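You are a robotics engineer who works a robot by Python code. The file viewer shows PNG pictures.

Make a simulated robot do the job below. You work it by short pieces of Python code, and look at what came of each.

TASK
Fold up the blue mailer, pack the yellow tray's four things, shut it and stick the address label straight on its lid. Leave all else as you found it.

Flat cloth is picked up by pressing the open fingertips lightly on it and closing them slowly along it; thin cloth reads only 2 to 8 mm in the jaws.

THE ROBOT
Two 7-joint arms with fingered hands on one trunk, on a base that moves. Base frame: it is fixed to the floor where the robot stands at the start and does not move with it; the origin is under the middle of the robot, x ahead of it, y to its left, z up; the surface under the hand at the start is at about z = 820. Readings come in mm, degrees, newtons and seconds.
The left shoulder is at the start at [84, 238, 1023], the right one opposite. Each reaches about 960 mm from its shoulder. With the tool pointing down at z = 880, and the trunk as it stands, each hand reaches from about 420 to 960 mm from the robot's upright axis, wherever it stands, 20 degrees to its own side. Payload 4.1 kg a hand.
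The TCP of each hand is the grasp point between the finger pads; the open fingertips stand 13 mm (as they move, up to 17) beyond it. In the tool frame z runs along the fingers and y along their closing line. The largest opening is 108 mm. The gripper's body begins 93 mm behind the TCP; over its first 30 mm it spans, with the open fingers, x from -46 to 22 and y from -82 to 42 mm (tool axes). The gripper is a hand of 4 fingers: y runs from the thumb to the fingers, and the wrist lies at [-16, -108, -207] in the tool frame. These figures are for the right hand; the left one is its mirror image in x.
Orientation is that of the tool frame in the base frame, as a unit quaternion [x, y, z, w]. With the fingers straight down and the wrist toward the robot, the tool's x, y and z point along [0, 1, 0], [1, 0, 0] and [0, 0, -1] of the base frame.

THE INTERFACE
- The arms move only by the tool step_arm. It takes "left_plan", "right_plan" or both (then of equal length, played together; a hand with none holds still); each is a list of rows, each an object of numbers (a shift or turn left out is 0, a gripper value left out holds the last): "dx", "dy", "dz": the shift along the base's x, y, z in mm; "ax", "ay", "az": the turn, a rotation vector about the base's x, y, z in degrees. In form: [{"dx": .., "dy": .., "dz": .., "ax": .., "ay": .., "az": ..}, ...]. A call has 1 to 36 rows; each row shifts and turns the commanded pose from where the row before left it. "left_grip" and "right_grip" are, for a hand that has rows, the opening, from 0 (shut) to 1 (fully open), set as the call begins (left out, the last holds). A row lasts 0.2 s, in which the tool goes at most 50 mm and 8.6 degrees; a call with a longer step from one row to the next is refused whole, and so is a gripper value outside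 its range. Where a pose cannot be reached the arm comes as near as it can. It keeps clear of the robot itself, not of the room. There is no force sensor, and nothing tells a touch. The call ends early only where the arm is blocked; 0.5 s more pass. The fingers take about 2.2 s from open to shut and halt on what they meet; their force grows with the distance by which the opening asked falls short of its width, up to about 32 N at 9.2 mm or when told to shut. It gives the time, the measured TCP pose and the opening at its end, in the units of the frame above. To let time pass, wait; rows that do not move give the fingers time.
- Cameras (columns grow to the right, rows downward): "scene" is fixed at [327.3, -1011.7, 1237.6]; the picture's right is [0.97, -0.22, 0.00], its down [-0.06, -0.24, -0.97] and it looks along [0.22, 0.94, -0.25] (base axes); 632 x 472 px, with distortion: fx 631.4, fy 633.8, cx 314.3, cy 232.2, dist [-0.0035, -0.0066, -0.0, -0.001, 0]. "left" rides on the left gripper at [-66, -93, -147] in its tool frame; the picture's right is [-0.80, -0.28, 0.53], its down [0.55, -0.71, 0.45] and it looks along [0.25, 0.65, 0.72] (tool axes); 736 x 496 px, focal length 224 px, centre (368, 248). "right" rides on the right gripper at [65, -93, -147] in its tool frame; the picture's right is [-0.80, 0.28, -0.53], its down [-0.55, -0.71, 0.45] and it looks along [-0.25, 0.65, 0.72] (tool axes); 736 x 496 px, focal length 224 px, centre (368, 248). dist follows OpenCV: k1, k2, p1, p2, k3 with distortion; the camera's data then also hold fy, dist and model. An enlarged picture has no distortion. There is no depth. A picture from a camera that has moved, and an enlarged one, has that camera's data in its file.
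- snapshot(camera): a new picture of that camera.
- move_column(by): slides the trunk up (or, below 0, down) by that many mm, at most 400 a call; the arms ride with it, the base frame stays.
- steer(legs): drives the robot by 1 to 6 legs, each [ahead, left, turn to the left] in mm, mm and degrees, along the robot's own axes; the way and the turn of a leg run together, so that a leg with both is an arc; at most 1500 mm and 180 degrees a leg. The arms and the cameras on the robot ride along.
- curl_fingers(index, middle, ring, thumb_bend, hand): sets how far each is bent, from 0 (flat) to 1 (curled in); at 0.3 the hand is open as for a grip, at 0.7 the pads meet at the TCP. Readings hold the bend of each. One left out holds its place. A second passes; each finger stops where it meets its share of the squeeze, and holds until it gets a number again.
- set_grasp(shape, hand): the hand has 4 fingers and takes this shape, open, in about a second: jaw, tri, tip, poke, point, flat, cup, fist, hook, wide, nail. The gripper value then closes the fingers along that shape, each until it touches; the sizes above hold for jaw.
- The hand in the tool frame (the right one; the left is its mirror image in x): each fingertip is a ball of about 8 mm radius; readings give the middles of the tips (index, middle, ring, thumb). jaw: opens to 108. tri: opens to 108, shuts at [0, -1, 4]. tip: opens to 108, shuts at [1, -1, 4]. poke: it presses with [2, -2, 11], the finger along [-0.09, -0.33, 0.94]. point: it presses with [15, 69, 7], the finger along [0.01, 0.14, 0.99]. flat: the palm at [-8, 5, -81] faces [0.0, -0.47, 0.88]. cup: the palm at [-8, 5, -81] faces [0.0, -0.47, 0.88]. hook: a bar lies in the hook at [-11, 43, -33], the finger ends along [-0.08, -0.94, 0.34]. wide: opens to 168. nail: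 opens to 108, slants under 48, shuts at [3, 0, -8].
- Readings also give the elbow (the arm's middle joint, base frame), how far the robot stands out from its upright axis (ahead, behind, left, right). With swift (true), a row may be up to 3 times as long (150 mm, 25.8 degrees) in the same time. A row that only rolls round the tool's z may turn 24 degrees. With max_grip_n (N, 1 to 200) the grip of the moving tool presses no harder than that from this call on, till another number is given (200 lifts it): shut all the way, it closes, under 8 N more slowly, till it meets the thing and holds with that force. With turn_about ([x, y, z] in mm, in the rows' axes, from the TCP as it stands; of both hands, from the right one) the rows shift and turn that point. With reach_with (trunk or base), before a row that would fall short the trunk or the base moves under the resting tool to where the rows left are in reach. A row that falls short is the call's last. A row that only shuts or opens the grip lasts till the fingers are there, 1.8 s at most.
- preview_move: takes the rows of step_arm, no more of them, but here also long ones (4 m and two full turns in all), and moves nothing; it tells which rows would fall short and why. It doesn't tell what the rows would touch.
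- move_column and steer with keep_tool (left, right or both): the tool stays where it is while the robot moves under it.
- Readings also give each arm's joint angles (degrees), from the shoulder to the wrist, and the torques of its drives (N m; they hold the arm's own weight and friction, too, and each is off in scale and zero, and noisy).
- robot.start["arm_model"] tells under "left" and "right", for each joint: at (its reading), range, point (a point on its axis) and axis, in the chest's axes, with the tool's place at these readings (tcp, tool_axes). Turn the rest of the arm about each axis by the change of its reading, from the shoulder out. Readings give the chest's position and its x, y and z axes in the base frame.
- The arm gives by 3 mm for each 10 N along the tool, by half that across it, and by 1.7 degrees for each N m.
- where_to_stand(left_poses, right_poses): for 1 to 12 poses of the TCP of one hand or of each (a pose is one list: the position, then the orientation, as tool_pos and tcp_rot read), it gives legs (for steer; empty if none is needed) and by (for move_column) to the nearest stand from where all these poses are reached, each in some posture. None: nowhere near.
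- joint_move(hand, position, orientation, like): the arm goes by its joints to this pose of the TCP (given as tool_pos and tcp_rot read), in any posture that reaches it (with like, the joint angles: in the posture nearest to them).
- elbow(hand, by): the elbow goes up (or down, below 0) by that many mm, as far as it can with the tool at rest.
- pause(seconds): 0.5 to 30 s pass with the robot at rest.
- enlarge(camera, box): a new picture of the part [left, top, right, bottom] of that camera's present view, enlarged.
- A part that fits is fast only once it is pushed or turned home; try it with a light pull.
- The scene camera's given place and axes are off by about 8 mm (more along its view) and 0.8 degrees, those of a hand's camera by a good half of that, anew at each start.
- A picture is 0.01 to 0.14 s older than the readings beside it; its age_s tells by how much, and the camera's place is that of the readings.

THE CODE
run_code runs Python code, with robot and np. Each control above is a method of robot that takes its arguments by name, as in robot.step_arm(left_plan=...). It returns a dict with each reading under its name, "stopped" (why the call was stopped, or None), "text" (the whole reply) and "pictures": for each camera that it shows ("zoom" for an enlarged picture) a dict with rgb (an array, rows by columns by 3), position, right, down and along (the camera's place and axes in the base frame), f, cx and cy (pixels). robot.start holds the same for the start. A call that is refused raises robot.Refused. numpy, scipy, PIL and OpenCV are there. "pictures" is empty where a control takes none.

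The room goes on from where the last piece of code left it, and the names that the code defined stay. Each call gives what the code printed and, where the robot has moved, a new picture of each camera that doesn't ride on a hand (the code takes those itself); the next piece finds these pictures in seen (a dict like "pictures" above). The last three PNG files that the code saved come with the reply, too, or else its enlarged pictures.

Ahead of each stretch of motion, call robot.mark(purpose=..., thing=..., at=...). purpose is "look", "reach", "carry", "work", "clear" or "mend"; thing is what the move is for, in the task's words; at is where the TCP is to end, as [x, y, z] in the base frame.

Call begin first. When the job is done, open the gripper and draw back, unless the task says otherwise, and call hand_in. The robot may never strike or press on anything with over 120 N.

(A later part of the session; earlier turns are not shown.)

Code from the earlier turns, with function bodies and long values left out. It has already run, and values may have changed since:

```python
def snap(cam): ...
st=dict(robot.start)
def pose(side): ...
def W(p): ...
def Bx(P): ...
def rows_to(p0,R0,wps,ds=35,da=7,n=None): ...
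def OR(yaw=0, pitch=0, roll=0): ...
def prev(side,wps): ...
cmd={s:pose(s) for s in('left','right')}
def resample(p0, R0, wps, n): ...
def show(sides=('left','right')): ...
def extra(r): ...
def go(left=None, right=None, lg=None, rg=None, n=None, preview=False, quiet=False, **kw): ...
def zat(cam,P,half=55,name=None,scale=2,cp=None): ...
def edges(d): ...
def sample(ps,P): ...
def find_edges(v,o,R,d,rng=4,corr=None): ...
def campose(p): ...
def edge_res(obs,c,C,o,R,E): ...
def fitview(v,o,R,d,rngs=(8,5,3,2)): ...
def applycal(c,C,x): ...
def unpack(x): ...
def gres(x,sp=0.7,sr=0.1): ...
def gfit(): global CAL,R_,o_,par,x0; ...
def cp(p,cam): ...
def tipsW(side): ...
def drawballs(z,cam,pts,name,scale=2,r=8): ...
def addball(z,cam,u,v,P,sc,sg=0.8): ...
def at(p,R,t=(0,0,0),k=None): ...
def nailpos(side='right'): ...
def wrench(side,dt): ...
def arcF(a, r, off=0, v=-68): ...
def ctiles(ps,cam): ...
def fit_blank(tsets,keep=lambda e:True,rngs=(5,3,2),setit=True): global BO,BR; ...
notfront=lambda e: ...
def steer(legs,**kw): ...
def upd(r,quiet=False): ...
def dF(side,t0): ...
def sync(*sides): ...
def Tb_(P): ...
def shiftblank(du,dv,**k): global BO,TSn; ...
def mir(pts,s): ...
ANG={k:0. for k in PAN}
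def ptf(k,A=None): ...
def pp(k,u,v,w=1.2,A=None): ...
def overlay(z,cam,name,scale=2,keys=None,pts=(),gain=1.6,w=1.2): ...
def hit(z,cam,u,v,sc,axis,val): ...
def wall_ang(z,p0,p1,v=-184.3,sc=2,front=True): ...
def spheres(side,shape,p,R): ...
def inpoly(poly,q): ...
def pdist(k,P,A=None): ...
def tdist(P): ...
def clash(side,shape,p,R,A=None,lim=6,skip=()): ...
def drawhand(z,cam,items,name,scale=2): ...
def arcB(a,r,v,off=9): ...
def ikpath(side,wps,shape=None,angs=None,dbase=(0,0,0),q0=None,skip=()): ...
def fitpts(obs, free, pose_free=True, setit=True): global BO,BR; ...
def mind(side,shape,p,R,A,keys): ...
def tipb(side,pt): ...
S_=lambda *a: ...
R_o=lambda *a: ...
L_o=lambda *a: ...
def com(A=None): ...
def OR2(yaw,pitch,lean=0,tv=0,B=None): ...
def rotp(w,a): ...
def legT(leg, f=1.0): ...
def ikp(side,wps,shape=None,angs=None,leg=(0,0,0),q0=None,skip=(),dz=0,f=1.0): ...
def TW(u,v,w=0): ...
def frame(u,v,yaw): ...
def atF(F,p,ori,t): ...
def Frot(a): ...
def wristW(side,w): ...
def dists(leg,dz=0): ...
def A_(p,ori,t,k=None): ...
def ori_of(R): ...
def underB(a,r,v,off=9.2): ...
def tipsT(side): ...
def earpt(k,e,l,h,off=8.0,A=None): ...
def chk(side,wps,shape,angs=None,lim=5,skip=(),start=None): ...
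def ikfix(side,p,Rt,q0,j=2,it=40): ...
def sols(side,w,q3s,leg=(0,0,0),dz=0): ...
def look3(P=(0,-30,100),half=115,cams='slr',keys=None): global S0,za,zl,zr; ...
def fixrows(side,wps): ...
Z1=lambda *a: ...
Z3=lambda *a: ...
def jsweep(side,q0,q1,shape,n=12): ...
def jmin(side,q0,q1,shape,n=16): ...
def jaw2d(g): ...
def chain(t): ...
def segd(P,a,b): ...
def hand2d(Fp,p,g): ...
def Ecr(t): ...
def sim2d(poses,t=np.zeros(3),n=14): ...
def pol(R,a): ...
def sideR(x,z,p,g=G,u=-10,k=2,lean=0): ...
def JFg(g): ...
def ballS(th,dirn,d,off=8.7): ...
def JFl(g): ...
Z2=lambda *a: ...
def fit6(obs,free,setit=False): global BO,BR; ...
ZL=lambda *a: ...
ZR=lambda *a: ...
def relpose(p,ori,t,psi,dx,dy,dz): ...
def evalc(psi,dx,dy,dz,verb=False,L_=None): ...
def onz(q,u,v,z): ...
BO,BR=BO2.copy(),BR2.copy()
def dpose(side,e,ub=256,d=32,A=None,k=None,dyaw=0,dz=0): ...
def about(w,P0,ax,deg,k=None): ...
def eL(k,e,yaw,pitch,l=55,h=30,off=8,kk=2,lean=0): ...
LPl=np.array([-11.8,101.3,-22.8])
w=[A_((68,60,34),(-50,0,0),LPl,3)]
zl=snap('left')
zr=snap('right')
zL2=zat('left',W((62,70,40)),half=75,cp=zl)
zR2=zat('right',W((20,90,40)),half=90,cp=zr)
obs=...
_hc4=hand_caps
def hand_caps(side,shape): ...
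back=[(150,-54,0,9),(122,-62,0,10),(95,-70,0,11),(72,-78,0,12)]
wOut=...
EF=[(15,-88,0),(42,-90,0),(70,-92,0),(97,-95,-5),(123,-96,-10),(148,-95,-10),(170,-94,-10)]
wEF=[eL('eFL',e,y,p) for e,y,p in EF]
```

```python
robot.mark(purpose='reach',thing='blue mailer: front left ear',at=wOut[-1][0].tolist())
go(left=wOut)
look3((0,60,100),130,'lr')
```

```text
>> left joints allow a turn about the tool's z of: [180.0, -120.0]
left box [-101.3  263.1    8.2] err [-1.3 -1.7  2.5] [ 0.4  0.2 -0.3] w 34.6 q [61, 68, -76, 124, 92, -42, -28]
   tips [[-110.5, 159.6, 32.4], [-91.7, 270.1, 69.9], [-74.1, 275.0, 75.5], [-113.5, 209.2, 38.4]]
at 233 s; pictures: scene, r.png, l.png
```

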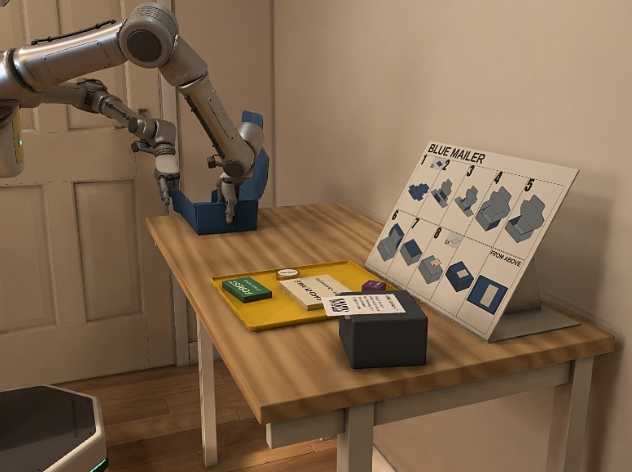

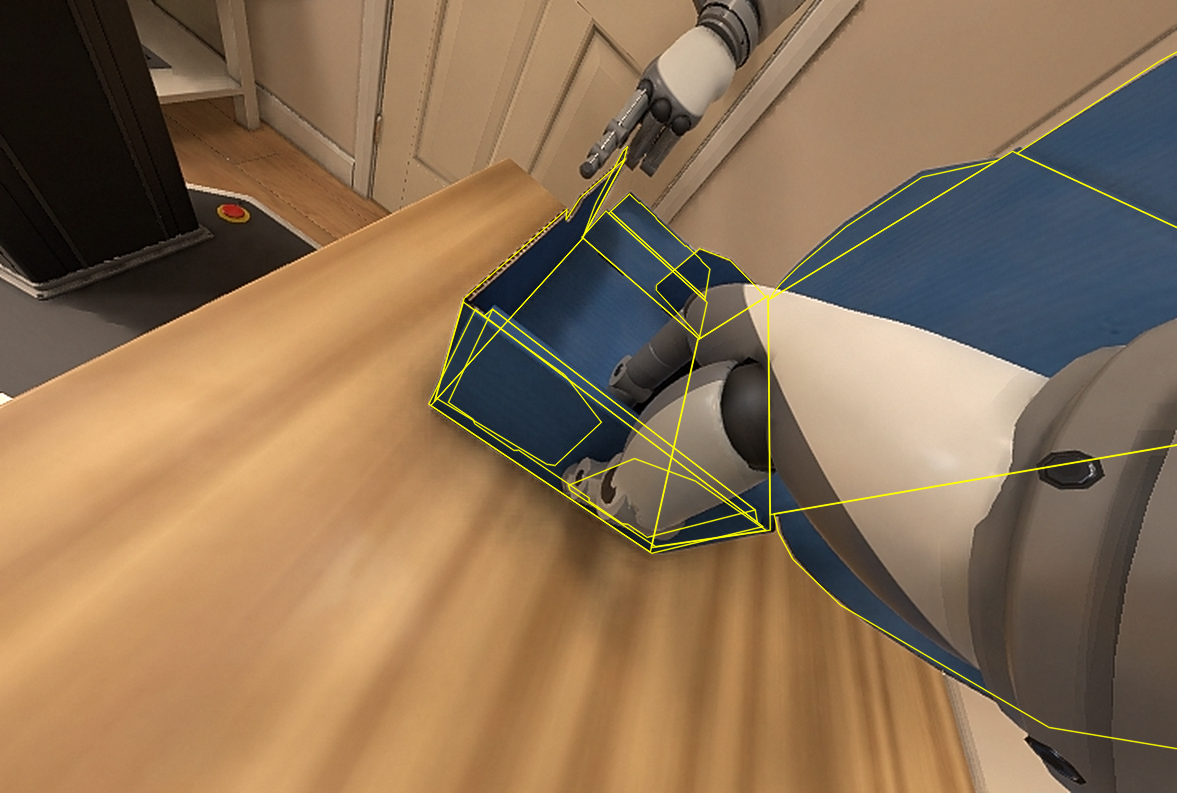

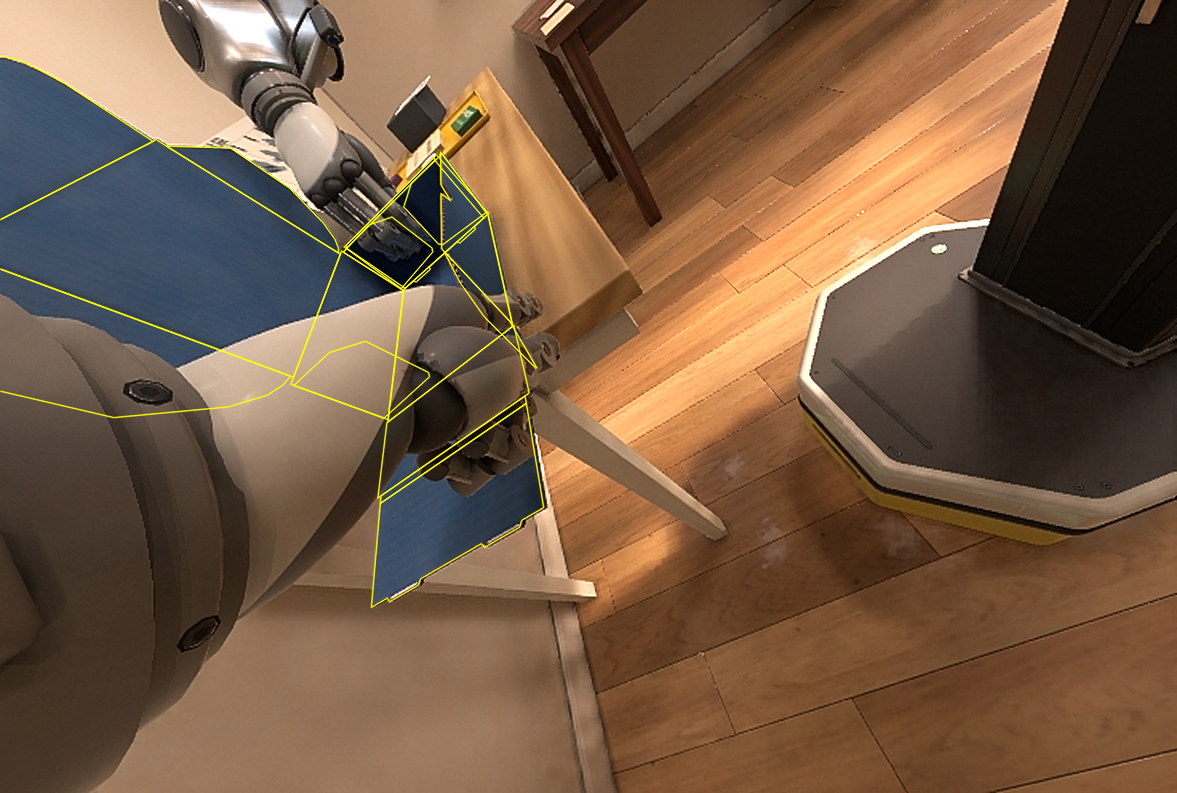

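```python
wEF=fixrows('left',[eL('eFL',e,y,p,l=52) for e,y,p in EF])
robot.mark(purpose='work',thing='blue mailer: front left ear',at=wEF[-1][0].tolist())
go(left=wEF[:5]);ANG['eFL']=123
look3((0,60,100),130,'lr')
zR2=zat('right',W((-20,90,40)),half=100,cp=zr);overlay(zR2,'right','r.png',scale=1.6,gain=2.0,keys=['base','IL','F','eFL','eBL'])
```

```text
>> left joints allow a turn about the tool's z of: [160.0, -170.0]
left box [-10.  198.7  32.5] err [-2.   4.6  1.9] [-1.   0.5 -2.2] w 29.0 q [74, 50, -77, 103, 100, -57, -37]
   tips [[-52.5, 109.0, 35.0], [1.0, 196.4, 96.4], [17.6, 195.6, 100.6], [-31.8, 143.9, 54.4]]
at 235 s; pictures: scene, l.png, r.png
```

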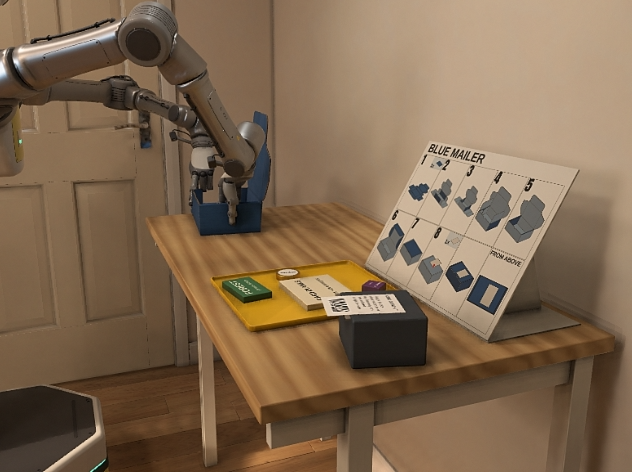

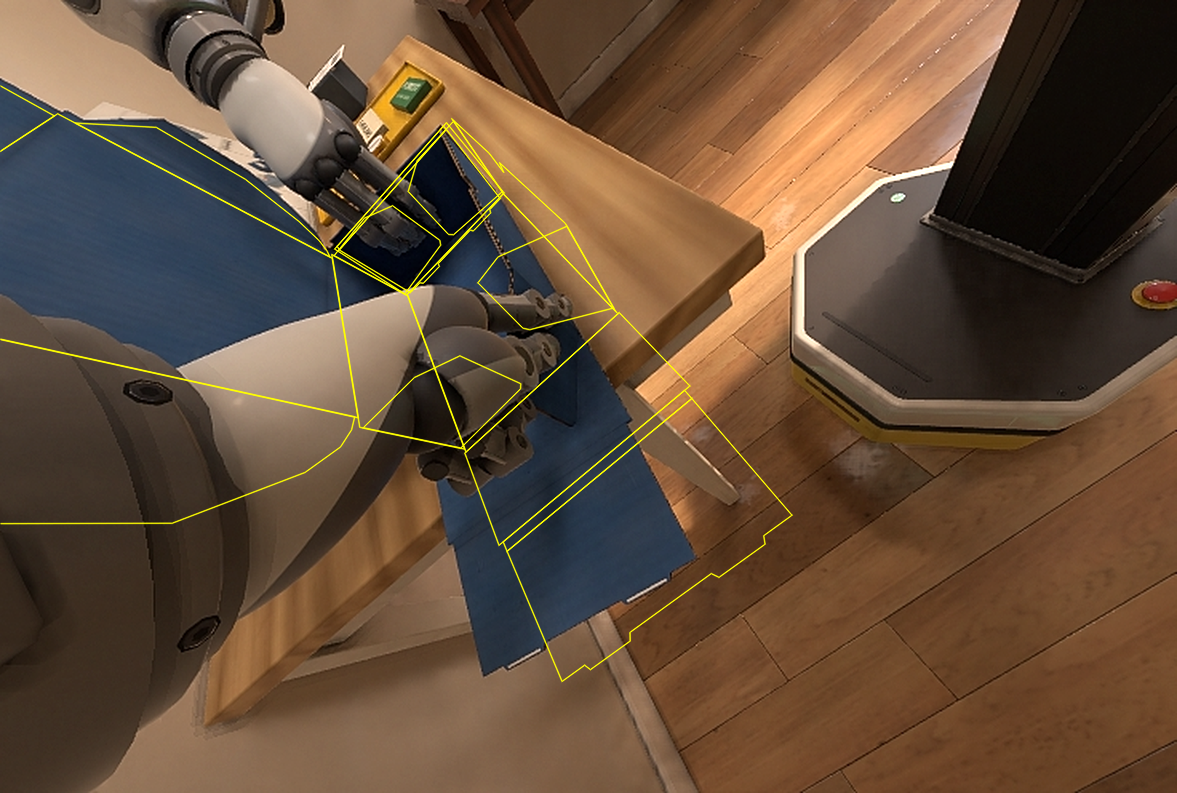

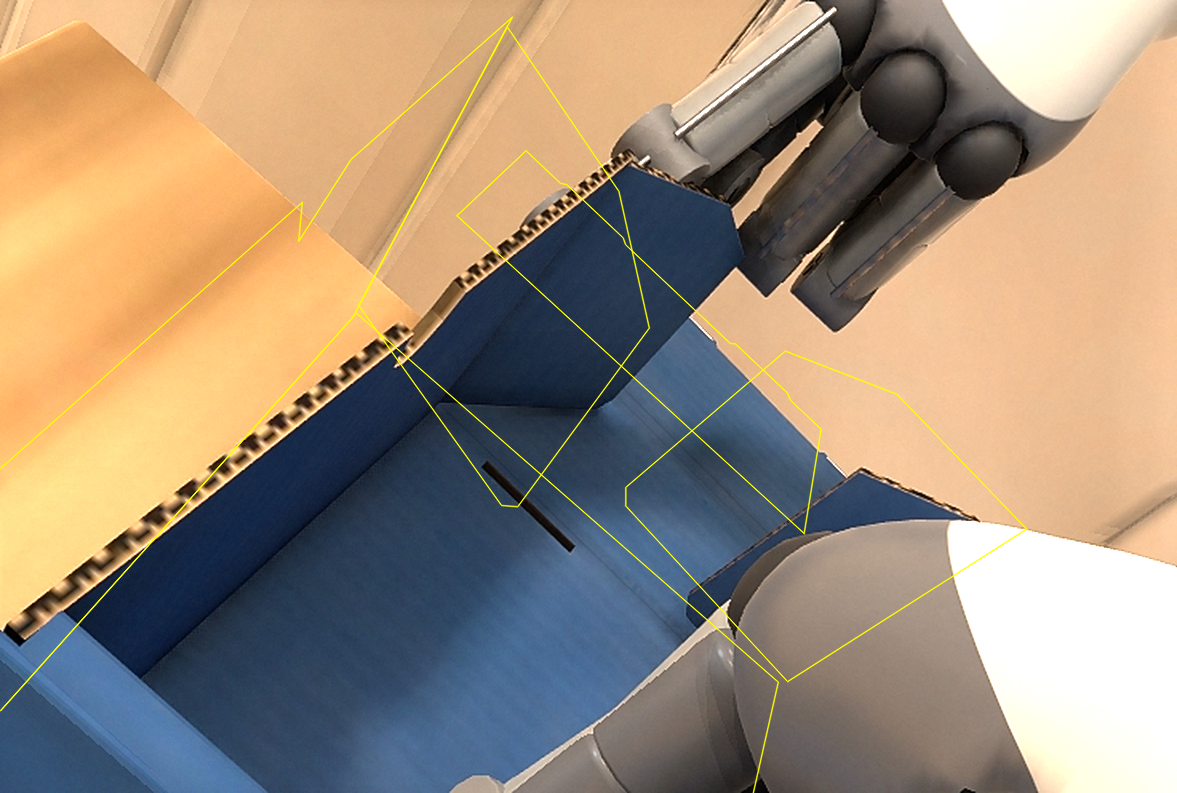

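```python
overlay(zl,'left','l.png',scale=1.6,gain=1.7,keys=[]);overlay(zR2,'right','r.png',scale=1.6,gain=2.0,keys=[]);overlay(zr,'right','a.png',scale=1.6,gain=1.7,keys=[])
show();print(st['right_fingertips'],st['left_fingertips'])
```

```text
left box [-10.  198.7  32.5] err [-2.   4.6  1.9] [-1.   0.5 -2.2] w 29.0 q [74, 50, -77, 103, 100, -57, -37]
   tips [[-52.5, 109.0, 35.0], [1.0, 196.4, 96.4], [17.6, 195.6, 100.6], [-31.8, 143.9, 54.4]]
right box [   5.9 -122.3   36.6] err [ 0.9 -5.7  5.6] [-0.1 -0.2 -0.2] w 5.9 q [102, 55, -145, 91, 10, 37, 58]
   tips [[-5.2, -117.0, 33.6], [16.1, -116.4, 36.1], [32.7, -114.5, 39.2], [6.5, -136.3, 33.7]]
[[10.9, 5.7, 2.8], [-10.4, 5.5, 0.4], [-27.1, 6.7, -2.6], [-0.1, -14.0, 3.2]] [[-29.2, 93.4, -17.0], [10.8, -9.3, -63.3], [27.3, -11.5, -67.3], [-13.9, 53.3, -30.5]]
at 235 s; pictures: l.png, r.png, a.png
```

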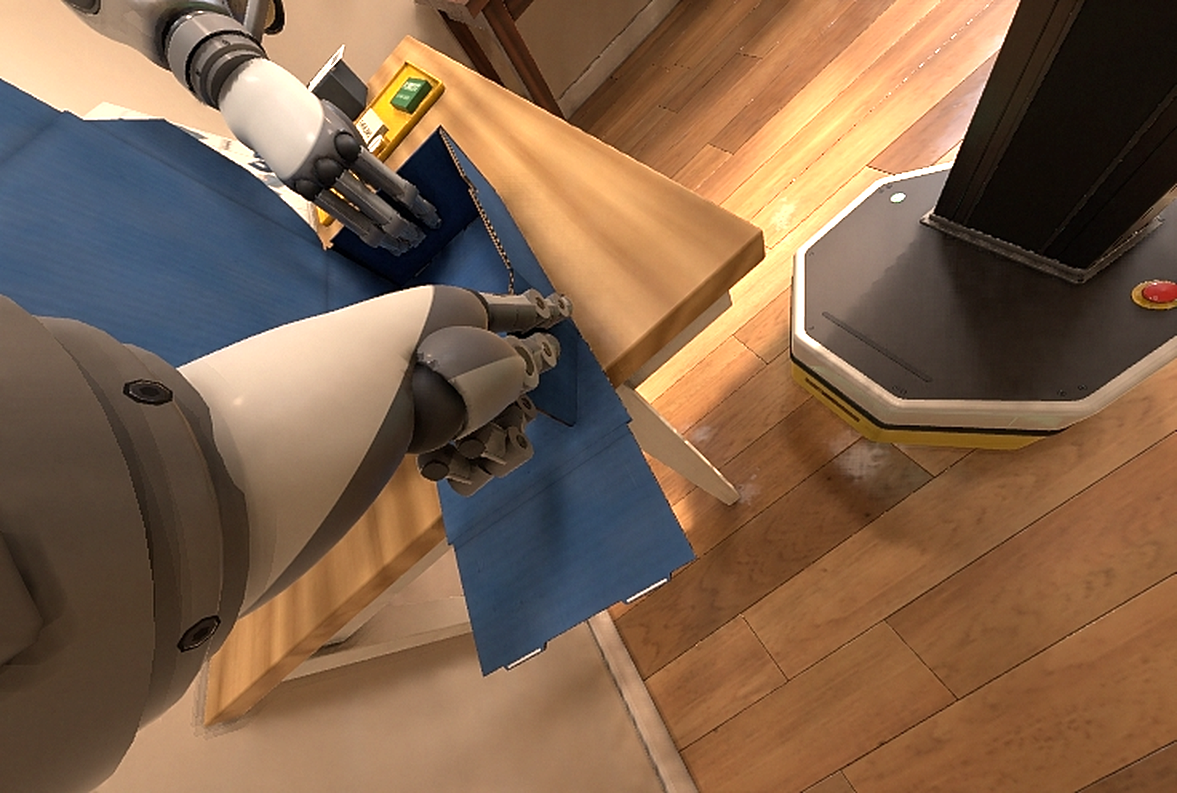

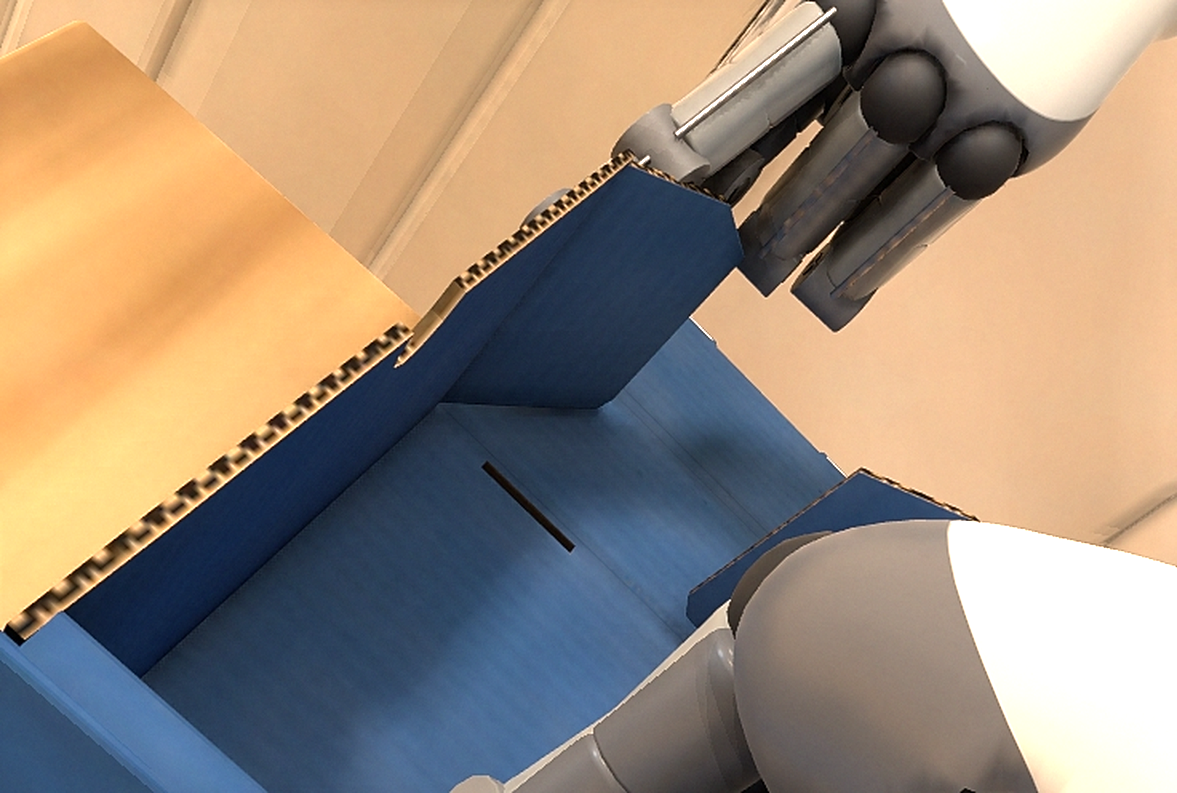

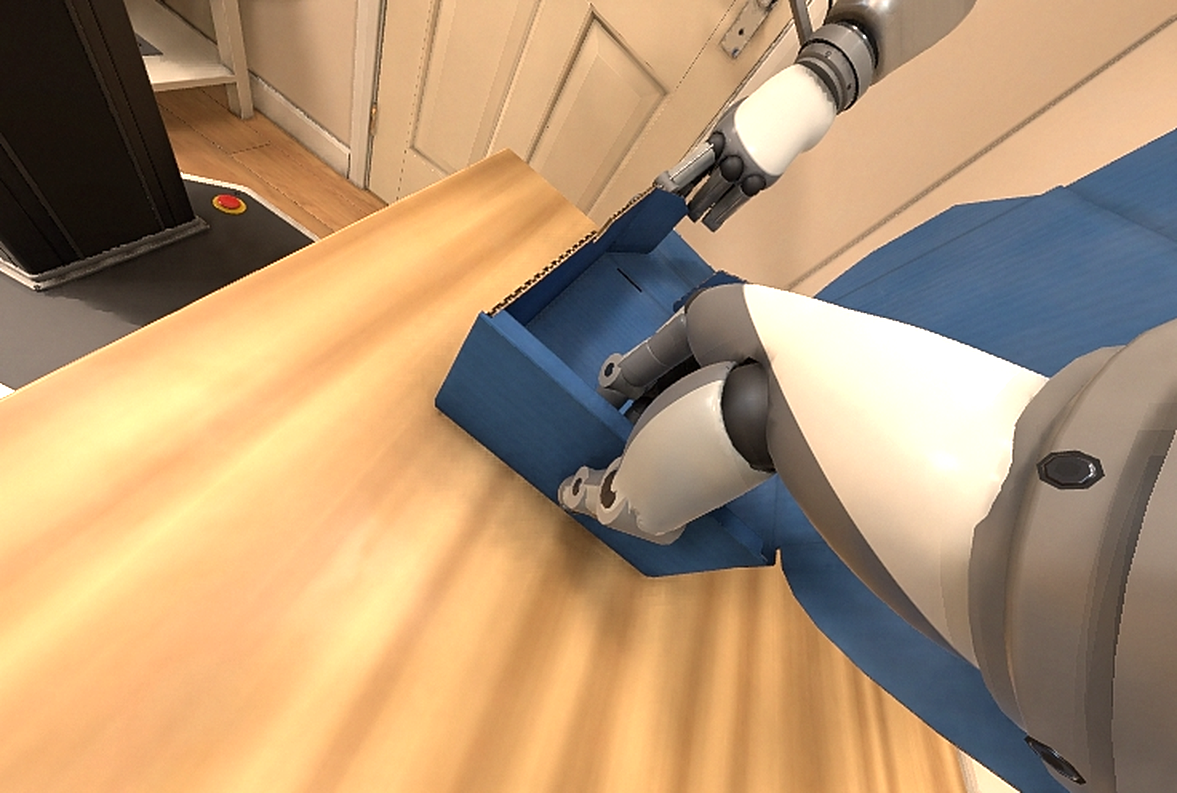

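```python
ANG.update(eFL=35,F=90)
obs=[L_o(482,675,'IL',70.5,273.8,2),L_o(695,557,'IL',-70.5,273.8,2),L_o(447,544,'SL',77.5,193,2),L_o(632,421,'SL',-77.5,193,2),L_o(573,427,'eFL',-81,183,1),L_o(441,127,'F',-153,-113,1),
ZR(485,465,'base',-55,109,2.4),ZR(573,549,'base',-25,109,2.4),ZR(731,204,'eFL',-147.8,159.3,2),ZR(742,260,'eFL',-135.2,184.3,2),ZR(604,406,'eFL',-81,183,2),ZR(631,156,'F',-153,113,1),ZR(861,470,'eBL',135.2,184.3,2),ZR(688,596,'eBL',83.5,184.3,2),ZR(10,630,'F',-153,-113,1),
R_o(435,404,'SR',-77.5,-116,0),R_o(648,577,'SR',77.5,-116,0),R_o(479,314,'SR',-77.5,-193,0),R_o(957,205,'dL',271.8,171.9,2),R_o(1059,185,'lid',302,105,2)]
fit6(obs,['F','eFL','eBL','lid','dL','B'],True);show();print(ori_of(pose('right')[1]),ori_of(pose('left')[1]))
print(clash('left','long',*pose('left'),lim=10))
print('ear edge',pp('eFL',-135.2,184.3).round(),pp('eFL',-83.5,184.3).round(),'hinge',pp('eFL',-110,112.8).round())
print('box in table',Tb_(BO),np.degrees(np.arctan2(BR[1,0],BR[0,0]))-9.15)
```

```text
shift [ 16.4 -14.7  -6.4] roll,pitch,dz [-0.  -0.3 -0.2] {'F': 91.1, 'eFL': 27.9, 'eBL': 91.0, 'lid': -1.4, 'dL': -5.6, 'B': 85.0} res [0.6 0.4 0.3 0.6 0.7 0.3 0.7 0.2 0.2 0.5 0.1 0.6 0.2 0.4 0.1 1.  0.5 0.6
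 0.  0. ]
left box [-49.9 209.1  32.5] err [-2.5  4.3  1.9] [-1.   0.4 -2.2] w 29.0 q [74, 50, -77, 103, 100, -57, -37]
   tips [[-82.2, 115.2, 35.0], [-38.7, 208.1, 96.4], [-22.1, 209.1, 100.6], [-65.6, 152.2, 54.4]]
right box [   1.5 -108.1   36.6] err [ 1.5 -5.5  5.6] [-0.  -0.3 -0.2] w 5.9 q [102, 55, -145, 91, 10, 37, 58]
   tips [[-10.1, -104.1, 33.6], [11.0, -101.1, 36.1], [27.3, -97.4, 39.2], [3.7, -122.0, 33.7]]
98.4282120184508 -91.93534583233506
index/F:-1 middle/eFL:-3 thumb/eFL:1 index/eFL:-6
ear edge [-42. 176.  59.] [-43. 176.   8.] hinge [-76. 113.  35.]
box in table [  3.31196723 156.79498789   0.        ] -6.672634014870699
at 235 s; pictures: none, as the robot has not moved
```

```python
print(Bx(cmd['left'][0]+cmd['left'][1]@LPl).round(1))
w=fixrows('left',[A_((-72,135,34),(-88,-8,0),LPl,2),A_((-64,174,34),(-80,-4,0),LPl,3)])
robot.mark(purpose='mend',thing='blue mailer: front left ear',at=w[-1][0].tolist())
go(left=w);show(('right',));ANG['eFL']=22
look3((0,60,100),130,'lr')
zR2=zat('right',W((-20,90,40)),half=100,cp=zr);overlay(zR2,'right','a.png',scale=1.6,gain=2.0,keys=[])
```

```text
[-58.5 101.   35.4]
  >> left joints allow a turn about the tool's z of: [160.0, -170.0]
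left box [-70.5 275.5  19.4] err [-0.3 -1.7  1.1] [ 0.1  0.3 -0.4] w 31.6 q [67, 61, -76, 110, 99, -49, -33]
   tips [[-68.9, 172.2, 33.6], [-60.1, 280.2, 81.4], [-44.4, 286.6, 87.2], [-74.9, 218.6, 46.0]]
right box [   1.2 -101.2   38.2] err [1.2 1.4 7.2] [0.5 0.1 0.2] w 6.2 q [102, 55, -144, 91, 10, 37, 58]
   tips [[-7.0, -91.9, 33.5], [10.8, -91.0, 37.0], [26.9, -92.5, 39.8], [2.2, -111.4, 35.7]]
at 238 s; pictures: scene, r.png, l.png, a.png
```

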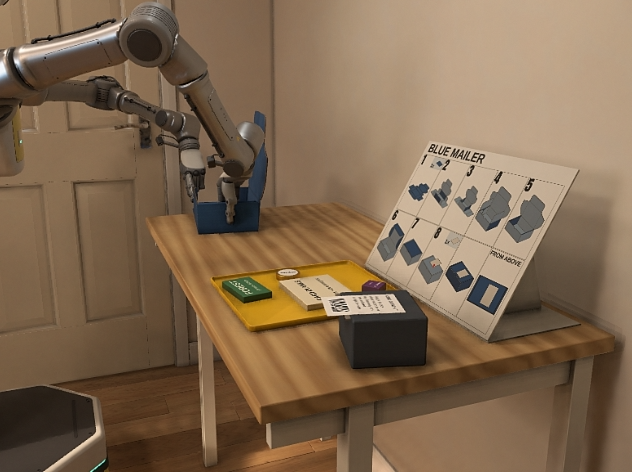

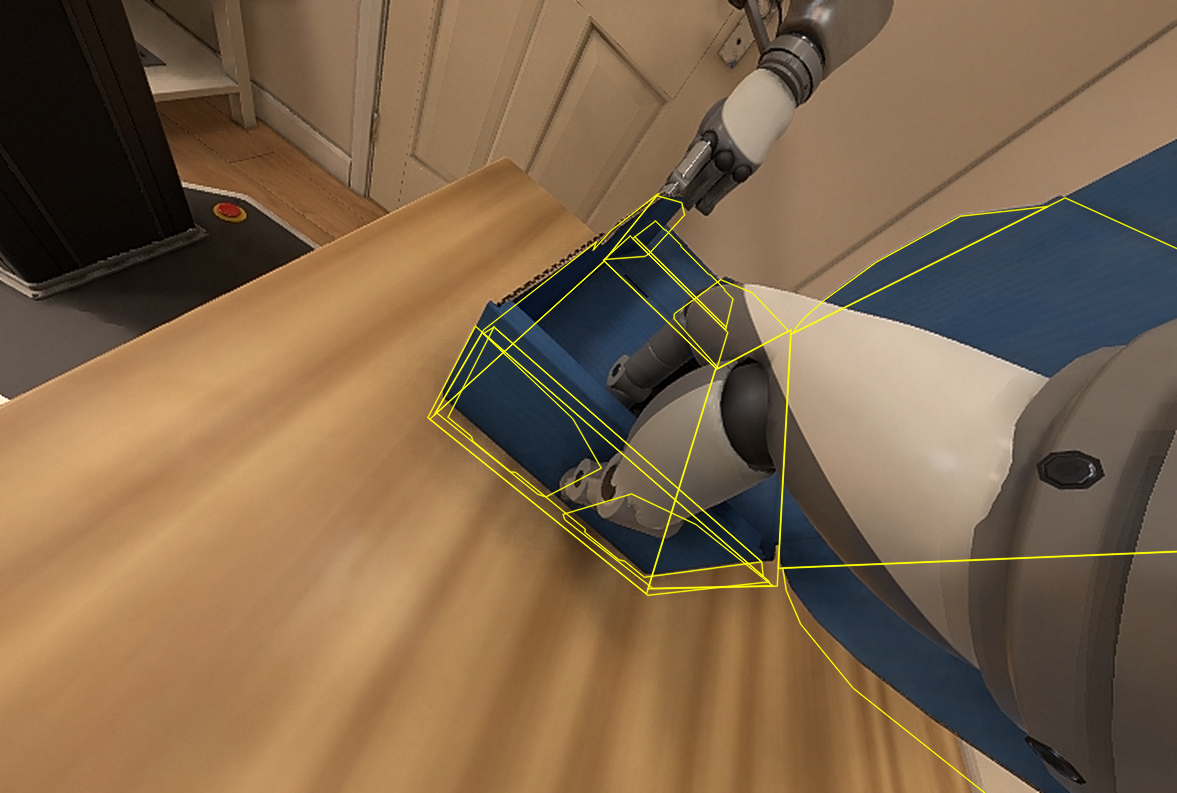

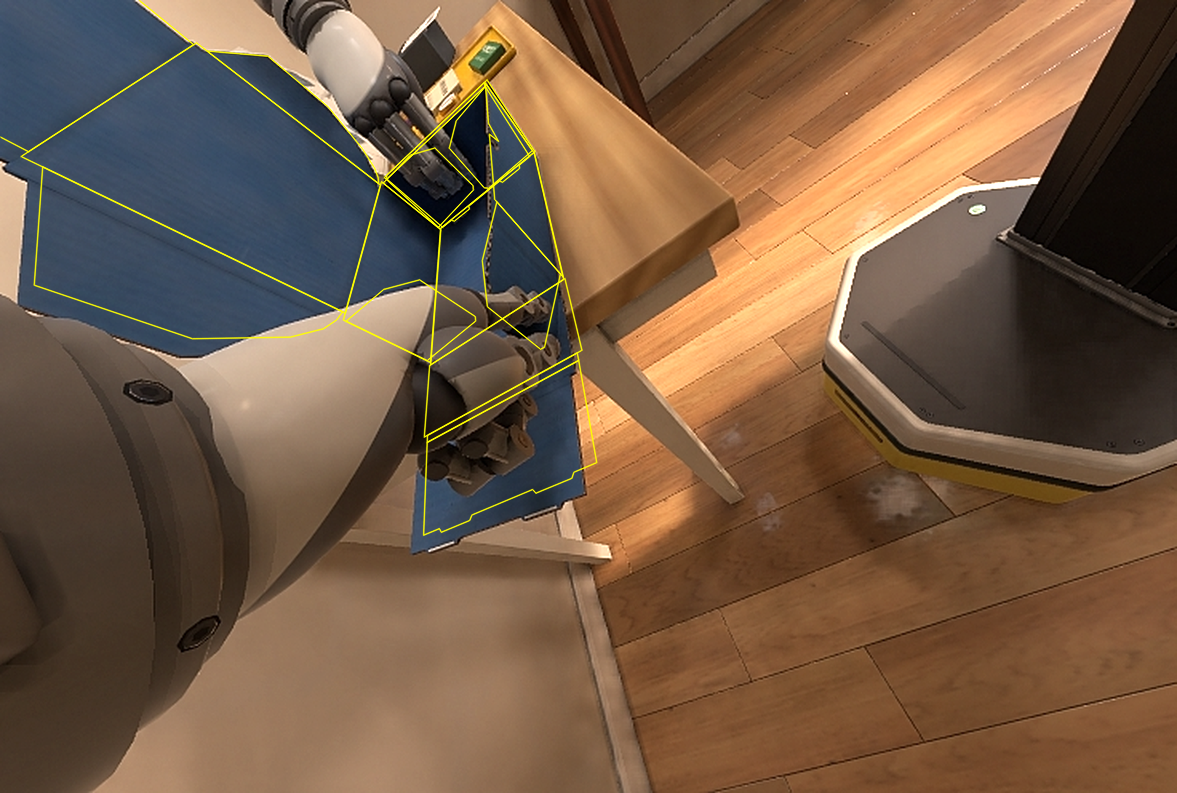

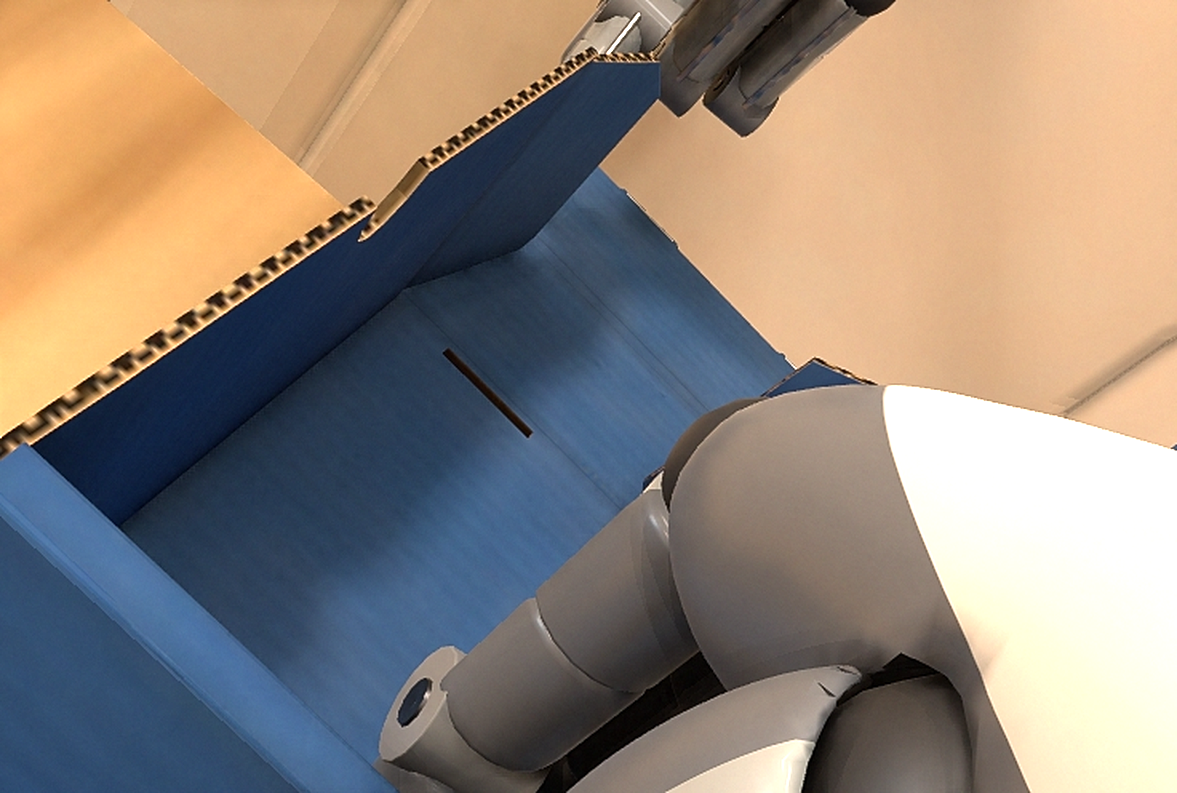

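```python
ANG.update(eFL=15,F=90)
obs=[L_o(412,553,'IL',70.5,273.8,2),L_o(585,494,'IL',-70.5,273.8,2),L_o(21,305-5,'dL',271.8,171.9,2),L_o(4,168,'lid',302,105,2),
ZR(446,352,'base',-55,109,2.4),ZR(531,435,'base',-25,109,2.4),ZR(659,63,'eFL',-147.8,159.3,2),ZR(658,98,'eFL',-135.2,184.3,2),ZR(523,248,'eFL',-81,183,2),ZR(594,52,'F',-153,113,1),ZR(815,359,'eBL',135.2,184.3,2),
R_o(447,399,'SR',-77.5,-116,0),R_o(646,576,'SR',77.5,-116,0),R_o(489,302,'SR',-77.5,-193,0)]
fit6(obs,['F','eFL','eBL','lid','dL'],True);show();print(ori_of(pose('right')[1]),ori_of(pose('left')[1]))
print('box in table',Tb_(BO),np.degrees(np.arctan2(BR[1,0],BR[0,0]))-9.15)
EF=[(30,-76,-4,63,5),(50,-80,-4,63,5),(75,-86,-5,60,7),(100,-92,-7,57,8)]
wEF=fixrows('left',[eL('eFL',e,y,p,l=l,off=o) for e,y,p,l,o in EF])
chk('left',wEF,'long',[dict(eFL=e) for e,*_ in EF]);print([Bx(w[0]+w[1]@LPl).round() for w in wEF])
```

```text
shift [ 0.6 12.5 -1.8] roll,pitch,dz [-0.1 -0.1 -0.3] {'F': 91.1, 'eFL': 10.6, 'eBL': 89.2, 'lid': -1.2, 'dL': -2.3} res [0.3 0.7 0.8 0.7 0.7 0.2 0.1 0.4 0.6 0.4 0.1 2.  0.8 0.6]
left box [-79.5 260.6  19.4] err [-0.2 -1.7  1.1] [ 0.1  0.3 -0.4] w 31.6 q [67, 61, -76, 110, 99, -49, -33]
   tips [[-74.6, 157.4, 33.6], [-69.3, 265.6, 81.4], [-53.8, 272.5, 87.2], [-82.1, 203.5, 46.0]]
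right box [   4.2 -113.6   38.2] err [1.2 1.4 7.2] [0.5 0.1 0.2] w 6.2 q [102, 55, -144, 91, 10, 37, 58]
   tips [[-4.3, -104.6, 33.5], [13.5, -103.1, 37.0], [29.6, -104.1, 39.8], [5.5, -123.7, 35.7]]
100.73233627237427 -78.5811391610797
box in table [  5.38035551 169.13233872   0.        ] -8.517985720661041
0 [-63 273  15] wr 543 index/eFL:-8
1 [-38 261  15] wr 572 index/eFL:-5
2 [-15 240  16] wr 599 index/eFL:-5
3 [ -3 215  20] wr 615 index/eFL:-4
[array([-50., 170.,  31.]), array([-31., 158.,  30.]), array([-20., 136.,  30.]), array([-18., 112.,  30.])]
at 238 s; pictures: none, as the robot has not moved
```

```python
wEF=fixrows('left',[eL('eFL',14,-76,-4,l=62,off=7,kk=1)]+[eL('eFL',e,y,p,l=l,off=o,kk=k) for (e,y,p,l,o),k in zip(EF,(1,2,2,2))])
robot.mark(purpose='work',thing='blue mailer: front left ear',at=wEF[-1][0].tolist())
go(left=wEF[:4]);show(('right',));ANG['eFL']=75
look3((0,60,100),130,'lr')
zR2=zat('right',W((-20,90,40)),half=100,cp=zr);overlay(zR2,'right','a.png',scale=1.6,gain=2.0,keys=[])
```

```text
>> left joints allow a turn about the tool's z of: [140.0, -190.0]
left box [-17.7 238.2  17.4] err [-2.4 -1.6  1.2] [ 0.2  0.2 -0.2] w 31.0 q [70, 50, -73, 93, 105, -58, -47]
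   tips [[-27.5, 138.2, 28.8], [-6.9, 240.7, 79.5], [9.4, 245.4, 85.4], [-27.7, 181.5, 43.0]]
right box [   3.8 -113.6   38.2] err [0.8 1.4 7.2] [0.5 0.1 0.2] w 6.1 q [102, 55, -144, 91, 10, 37, 58]
   tips [[-4.7, -104.6, 33.5], [12.4, -103.9, 37.7], [29.2, -104.1, 39.8], [5.1, -123.7, 35.7]]
at 240 s; pictures: scene, r.png, l.png, a.png
```

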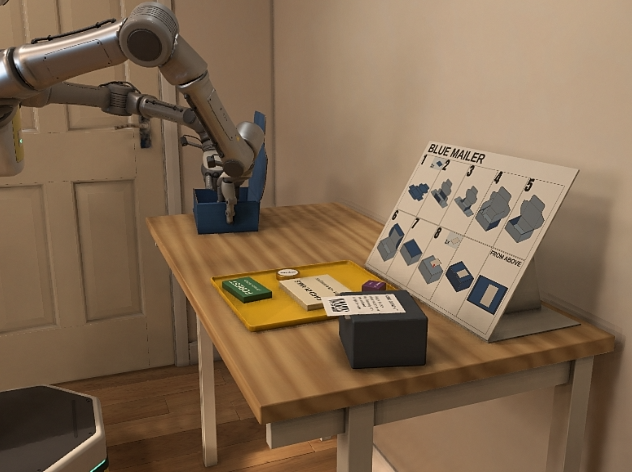

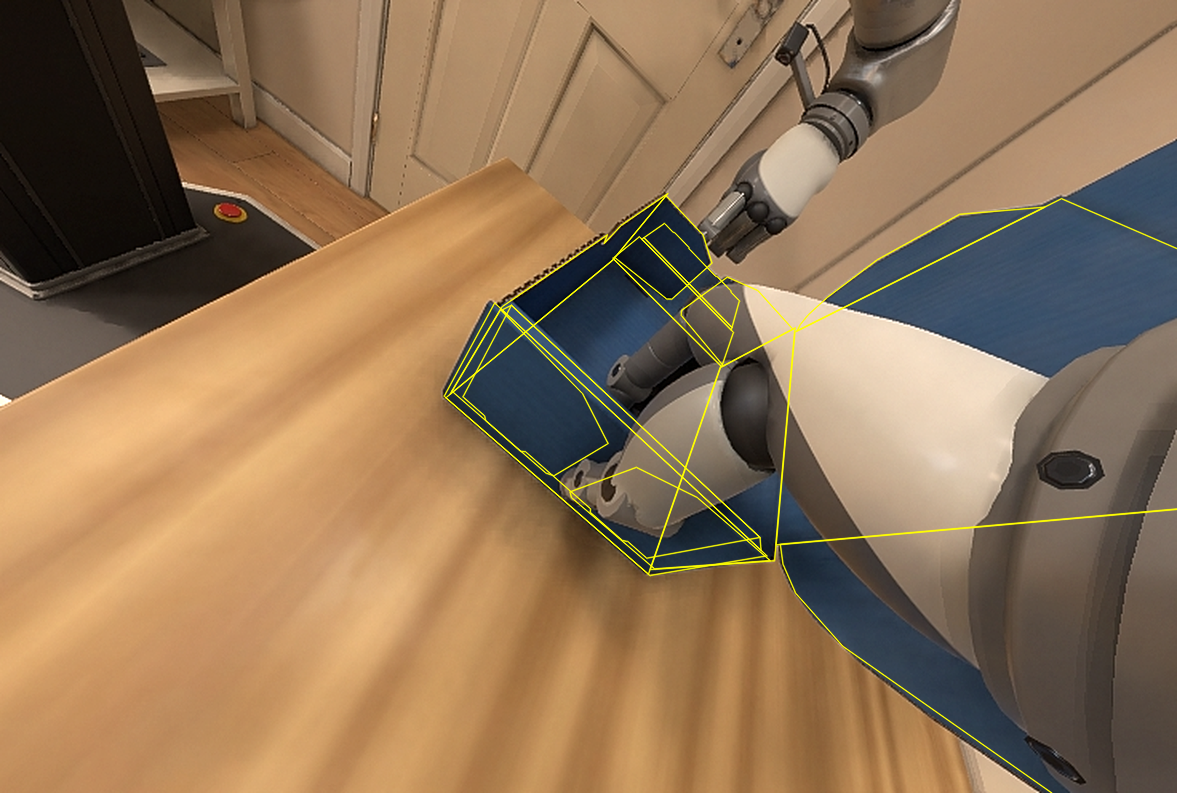

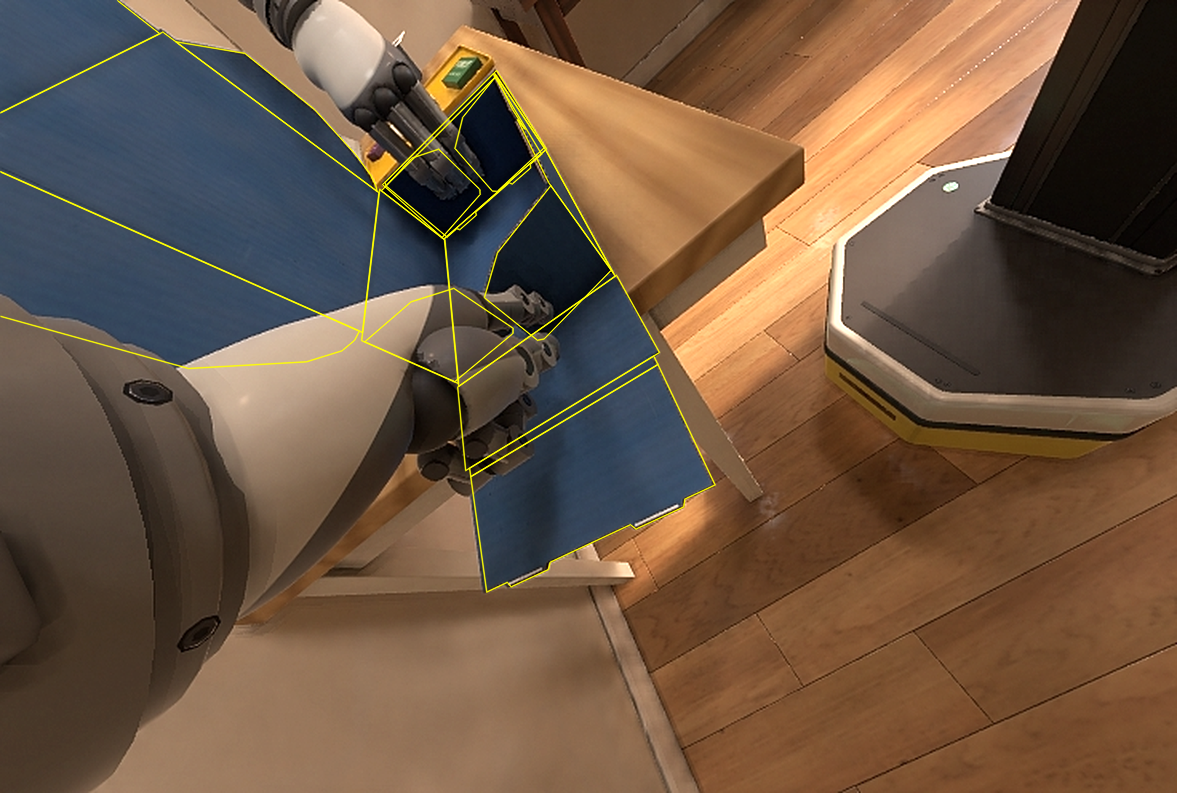

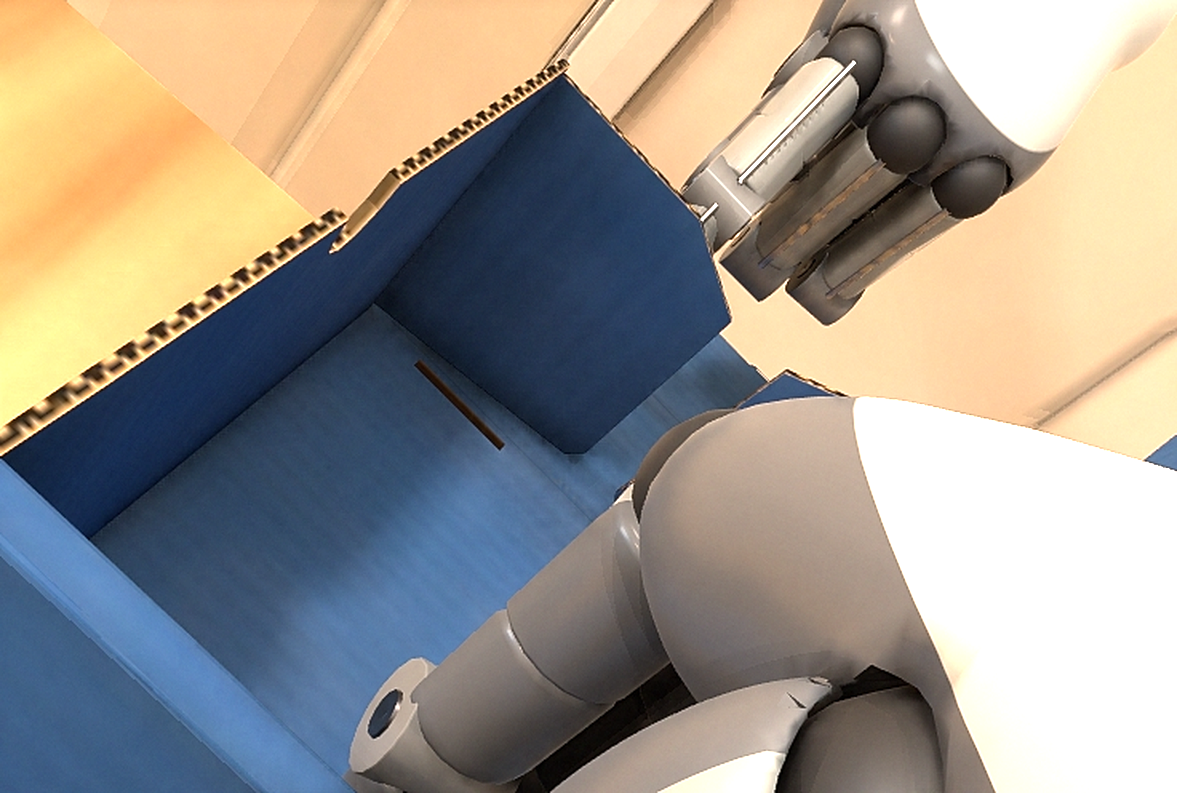

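```python
print(st['left_fingertips'][0]);LPl=np.array([-15.0,99.5,-21.0])
EF=[(100,-92,-7,52,8),(122,-96,-10,48,8),(142,-96,-10,46,8)]
wEF=fixrows('left',[eL('eFL',e,y,p,l=l,off=o) for e,y,p,l,o in EF])
chk('left',wEF,'long',[dict(eFL=e) for e,*_ in EF])
go(left=wEF);show(('right',));ANG['eFL']=135;print(st['left_fingertips'][0])
look3((0,60,100),130,'lr')
zR2=zat('right',W((-20,90,40)),half=100,cp=zr);overlay(zR2,'right','a.png',scale=1.6,gain=2.0,keys=[])
```

```text
[-16.5, 97.7, -20.2]
0 [ -4 214  21] wr 613 index/eFL:-5
1 [ -5 195  27] wr 614 index/eFL:-5
2 [-15 182  27] wr 605 index/eFL:-4
  >> left joints allow a turn about the tool's z of: [140.0, -190.0]
left box [-15.9 179.2  28.1] err [-1.3 -2.6  1. ] [-0.1 -0.2 -0.3] w 30.4 q [75, 43, -76, 92, 104, -63, -48]
   tips [[-43.2, 81.5, 30.0], [-5.8, 174.7, 90.2], [10.9, 176.0, 96.5], [-36.2, 123.3, 48.9]]
right box [   2.6 -113.2   37.1] err [-0.4  1.8  6.1] [0.5 0.1 0.4] w 6.1 q [102, 55, -144, 91, 10, 37, 58]
   tips [[-5.9, -104.2, 32.4], [11.1, -103.5, 36.6], [27.8, -102.1, 37.8], [4.0, -124.6, 35.1]]
[-16.4, 98.2, -19.1]
at 241 s; pictures: scene, r.png, l.png, a.png
```

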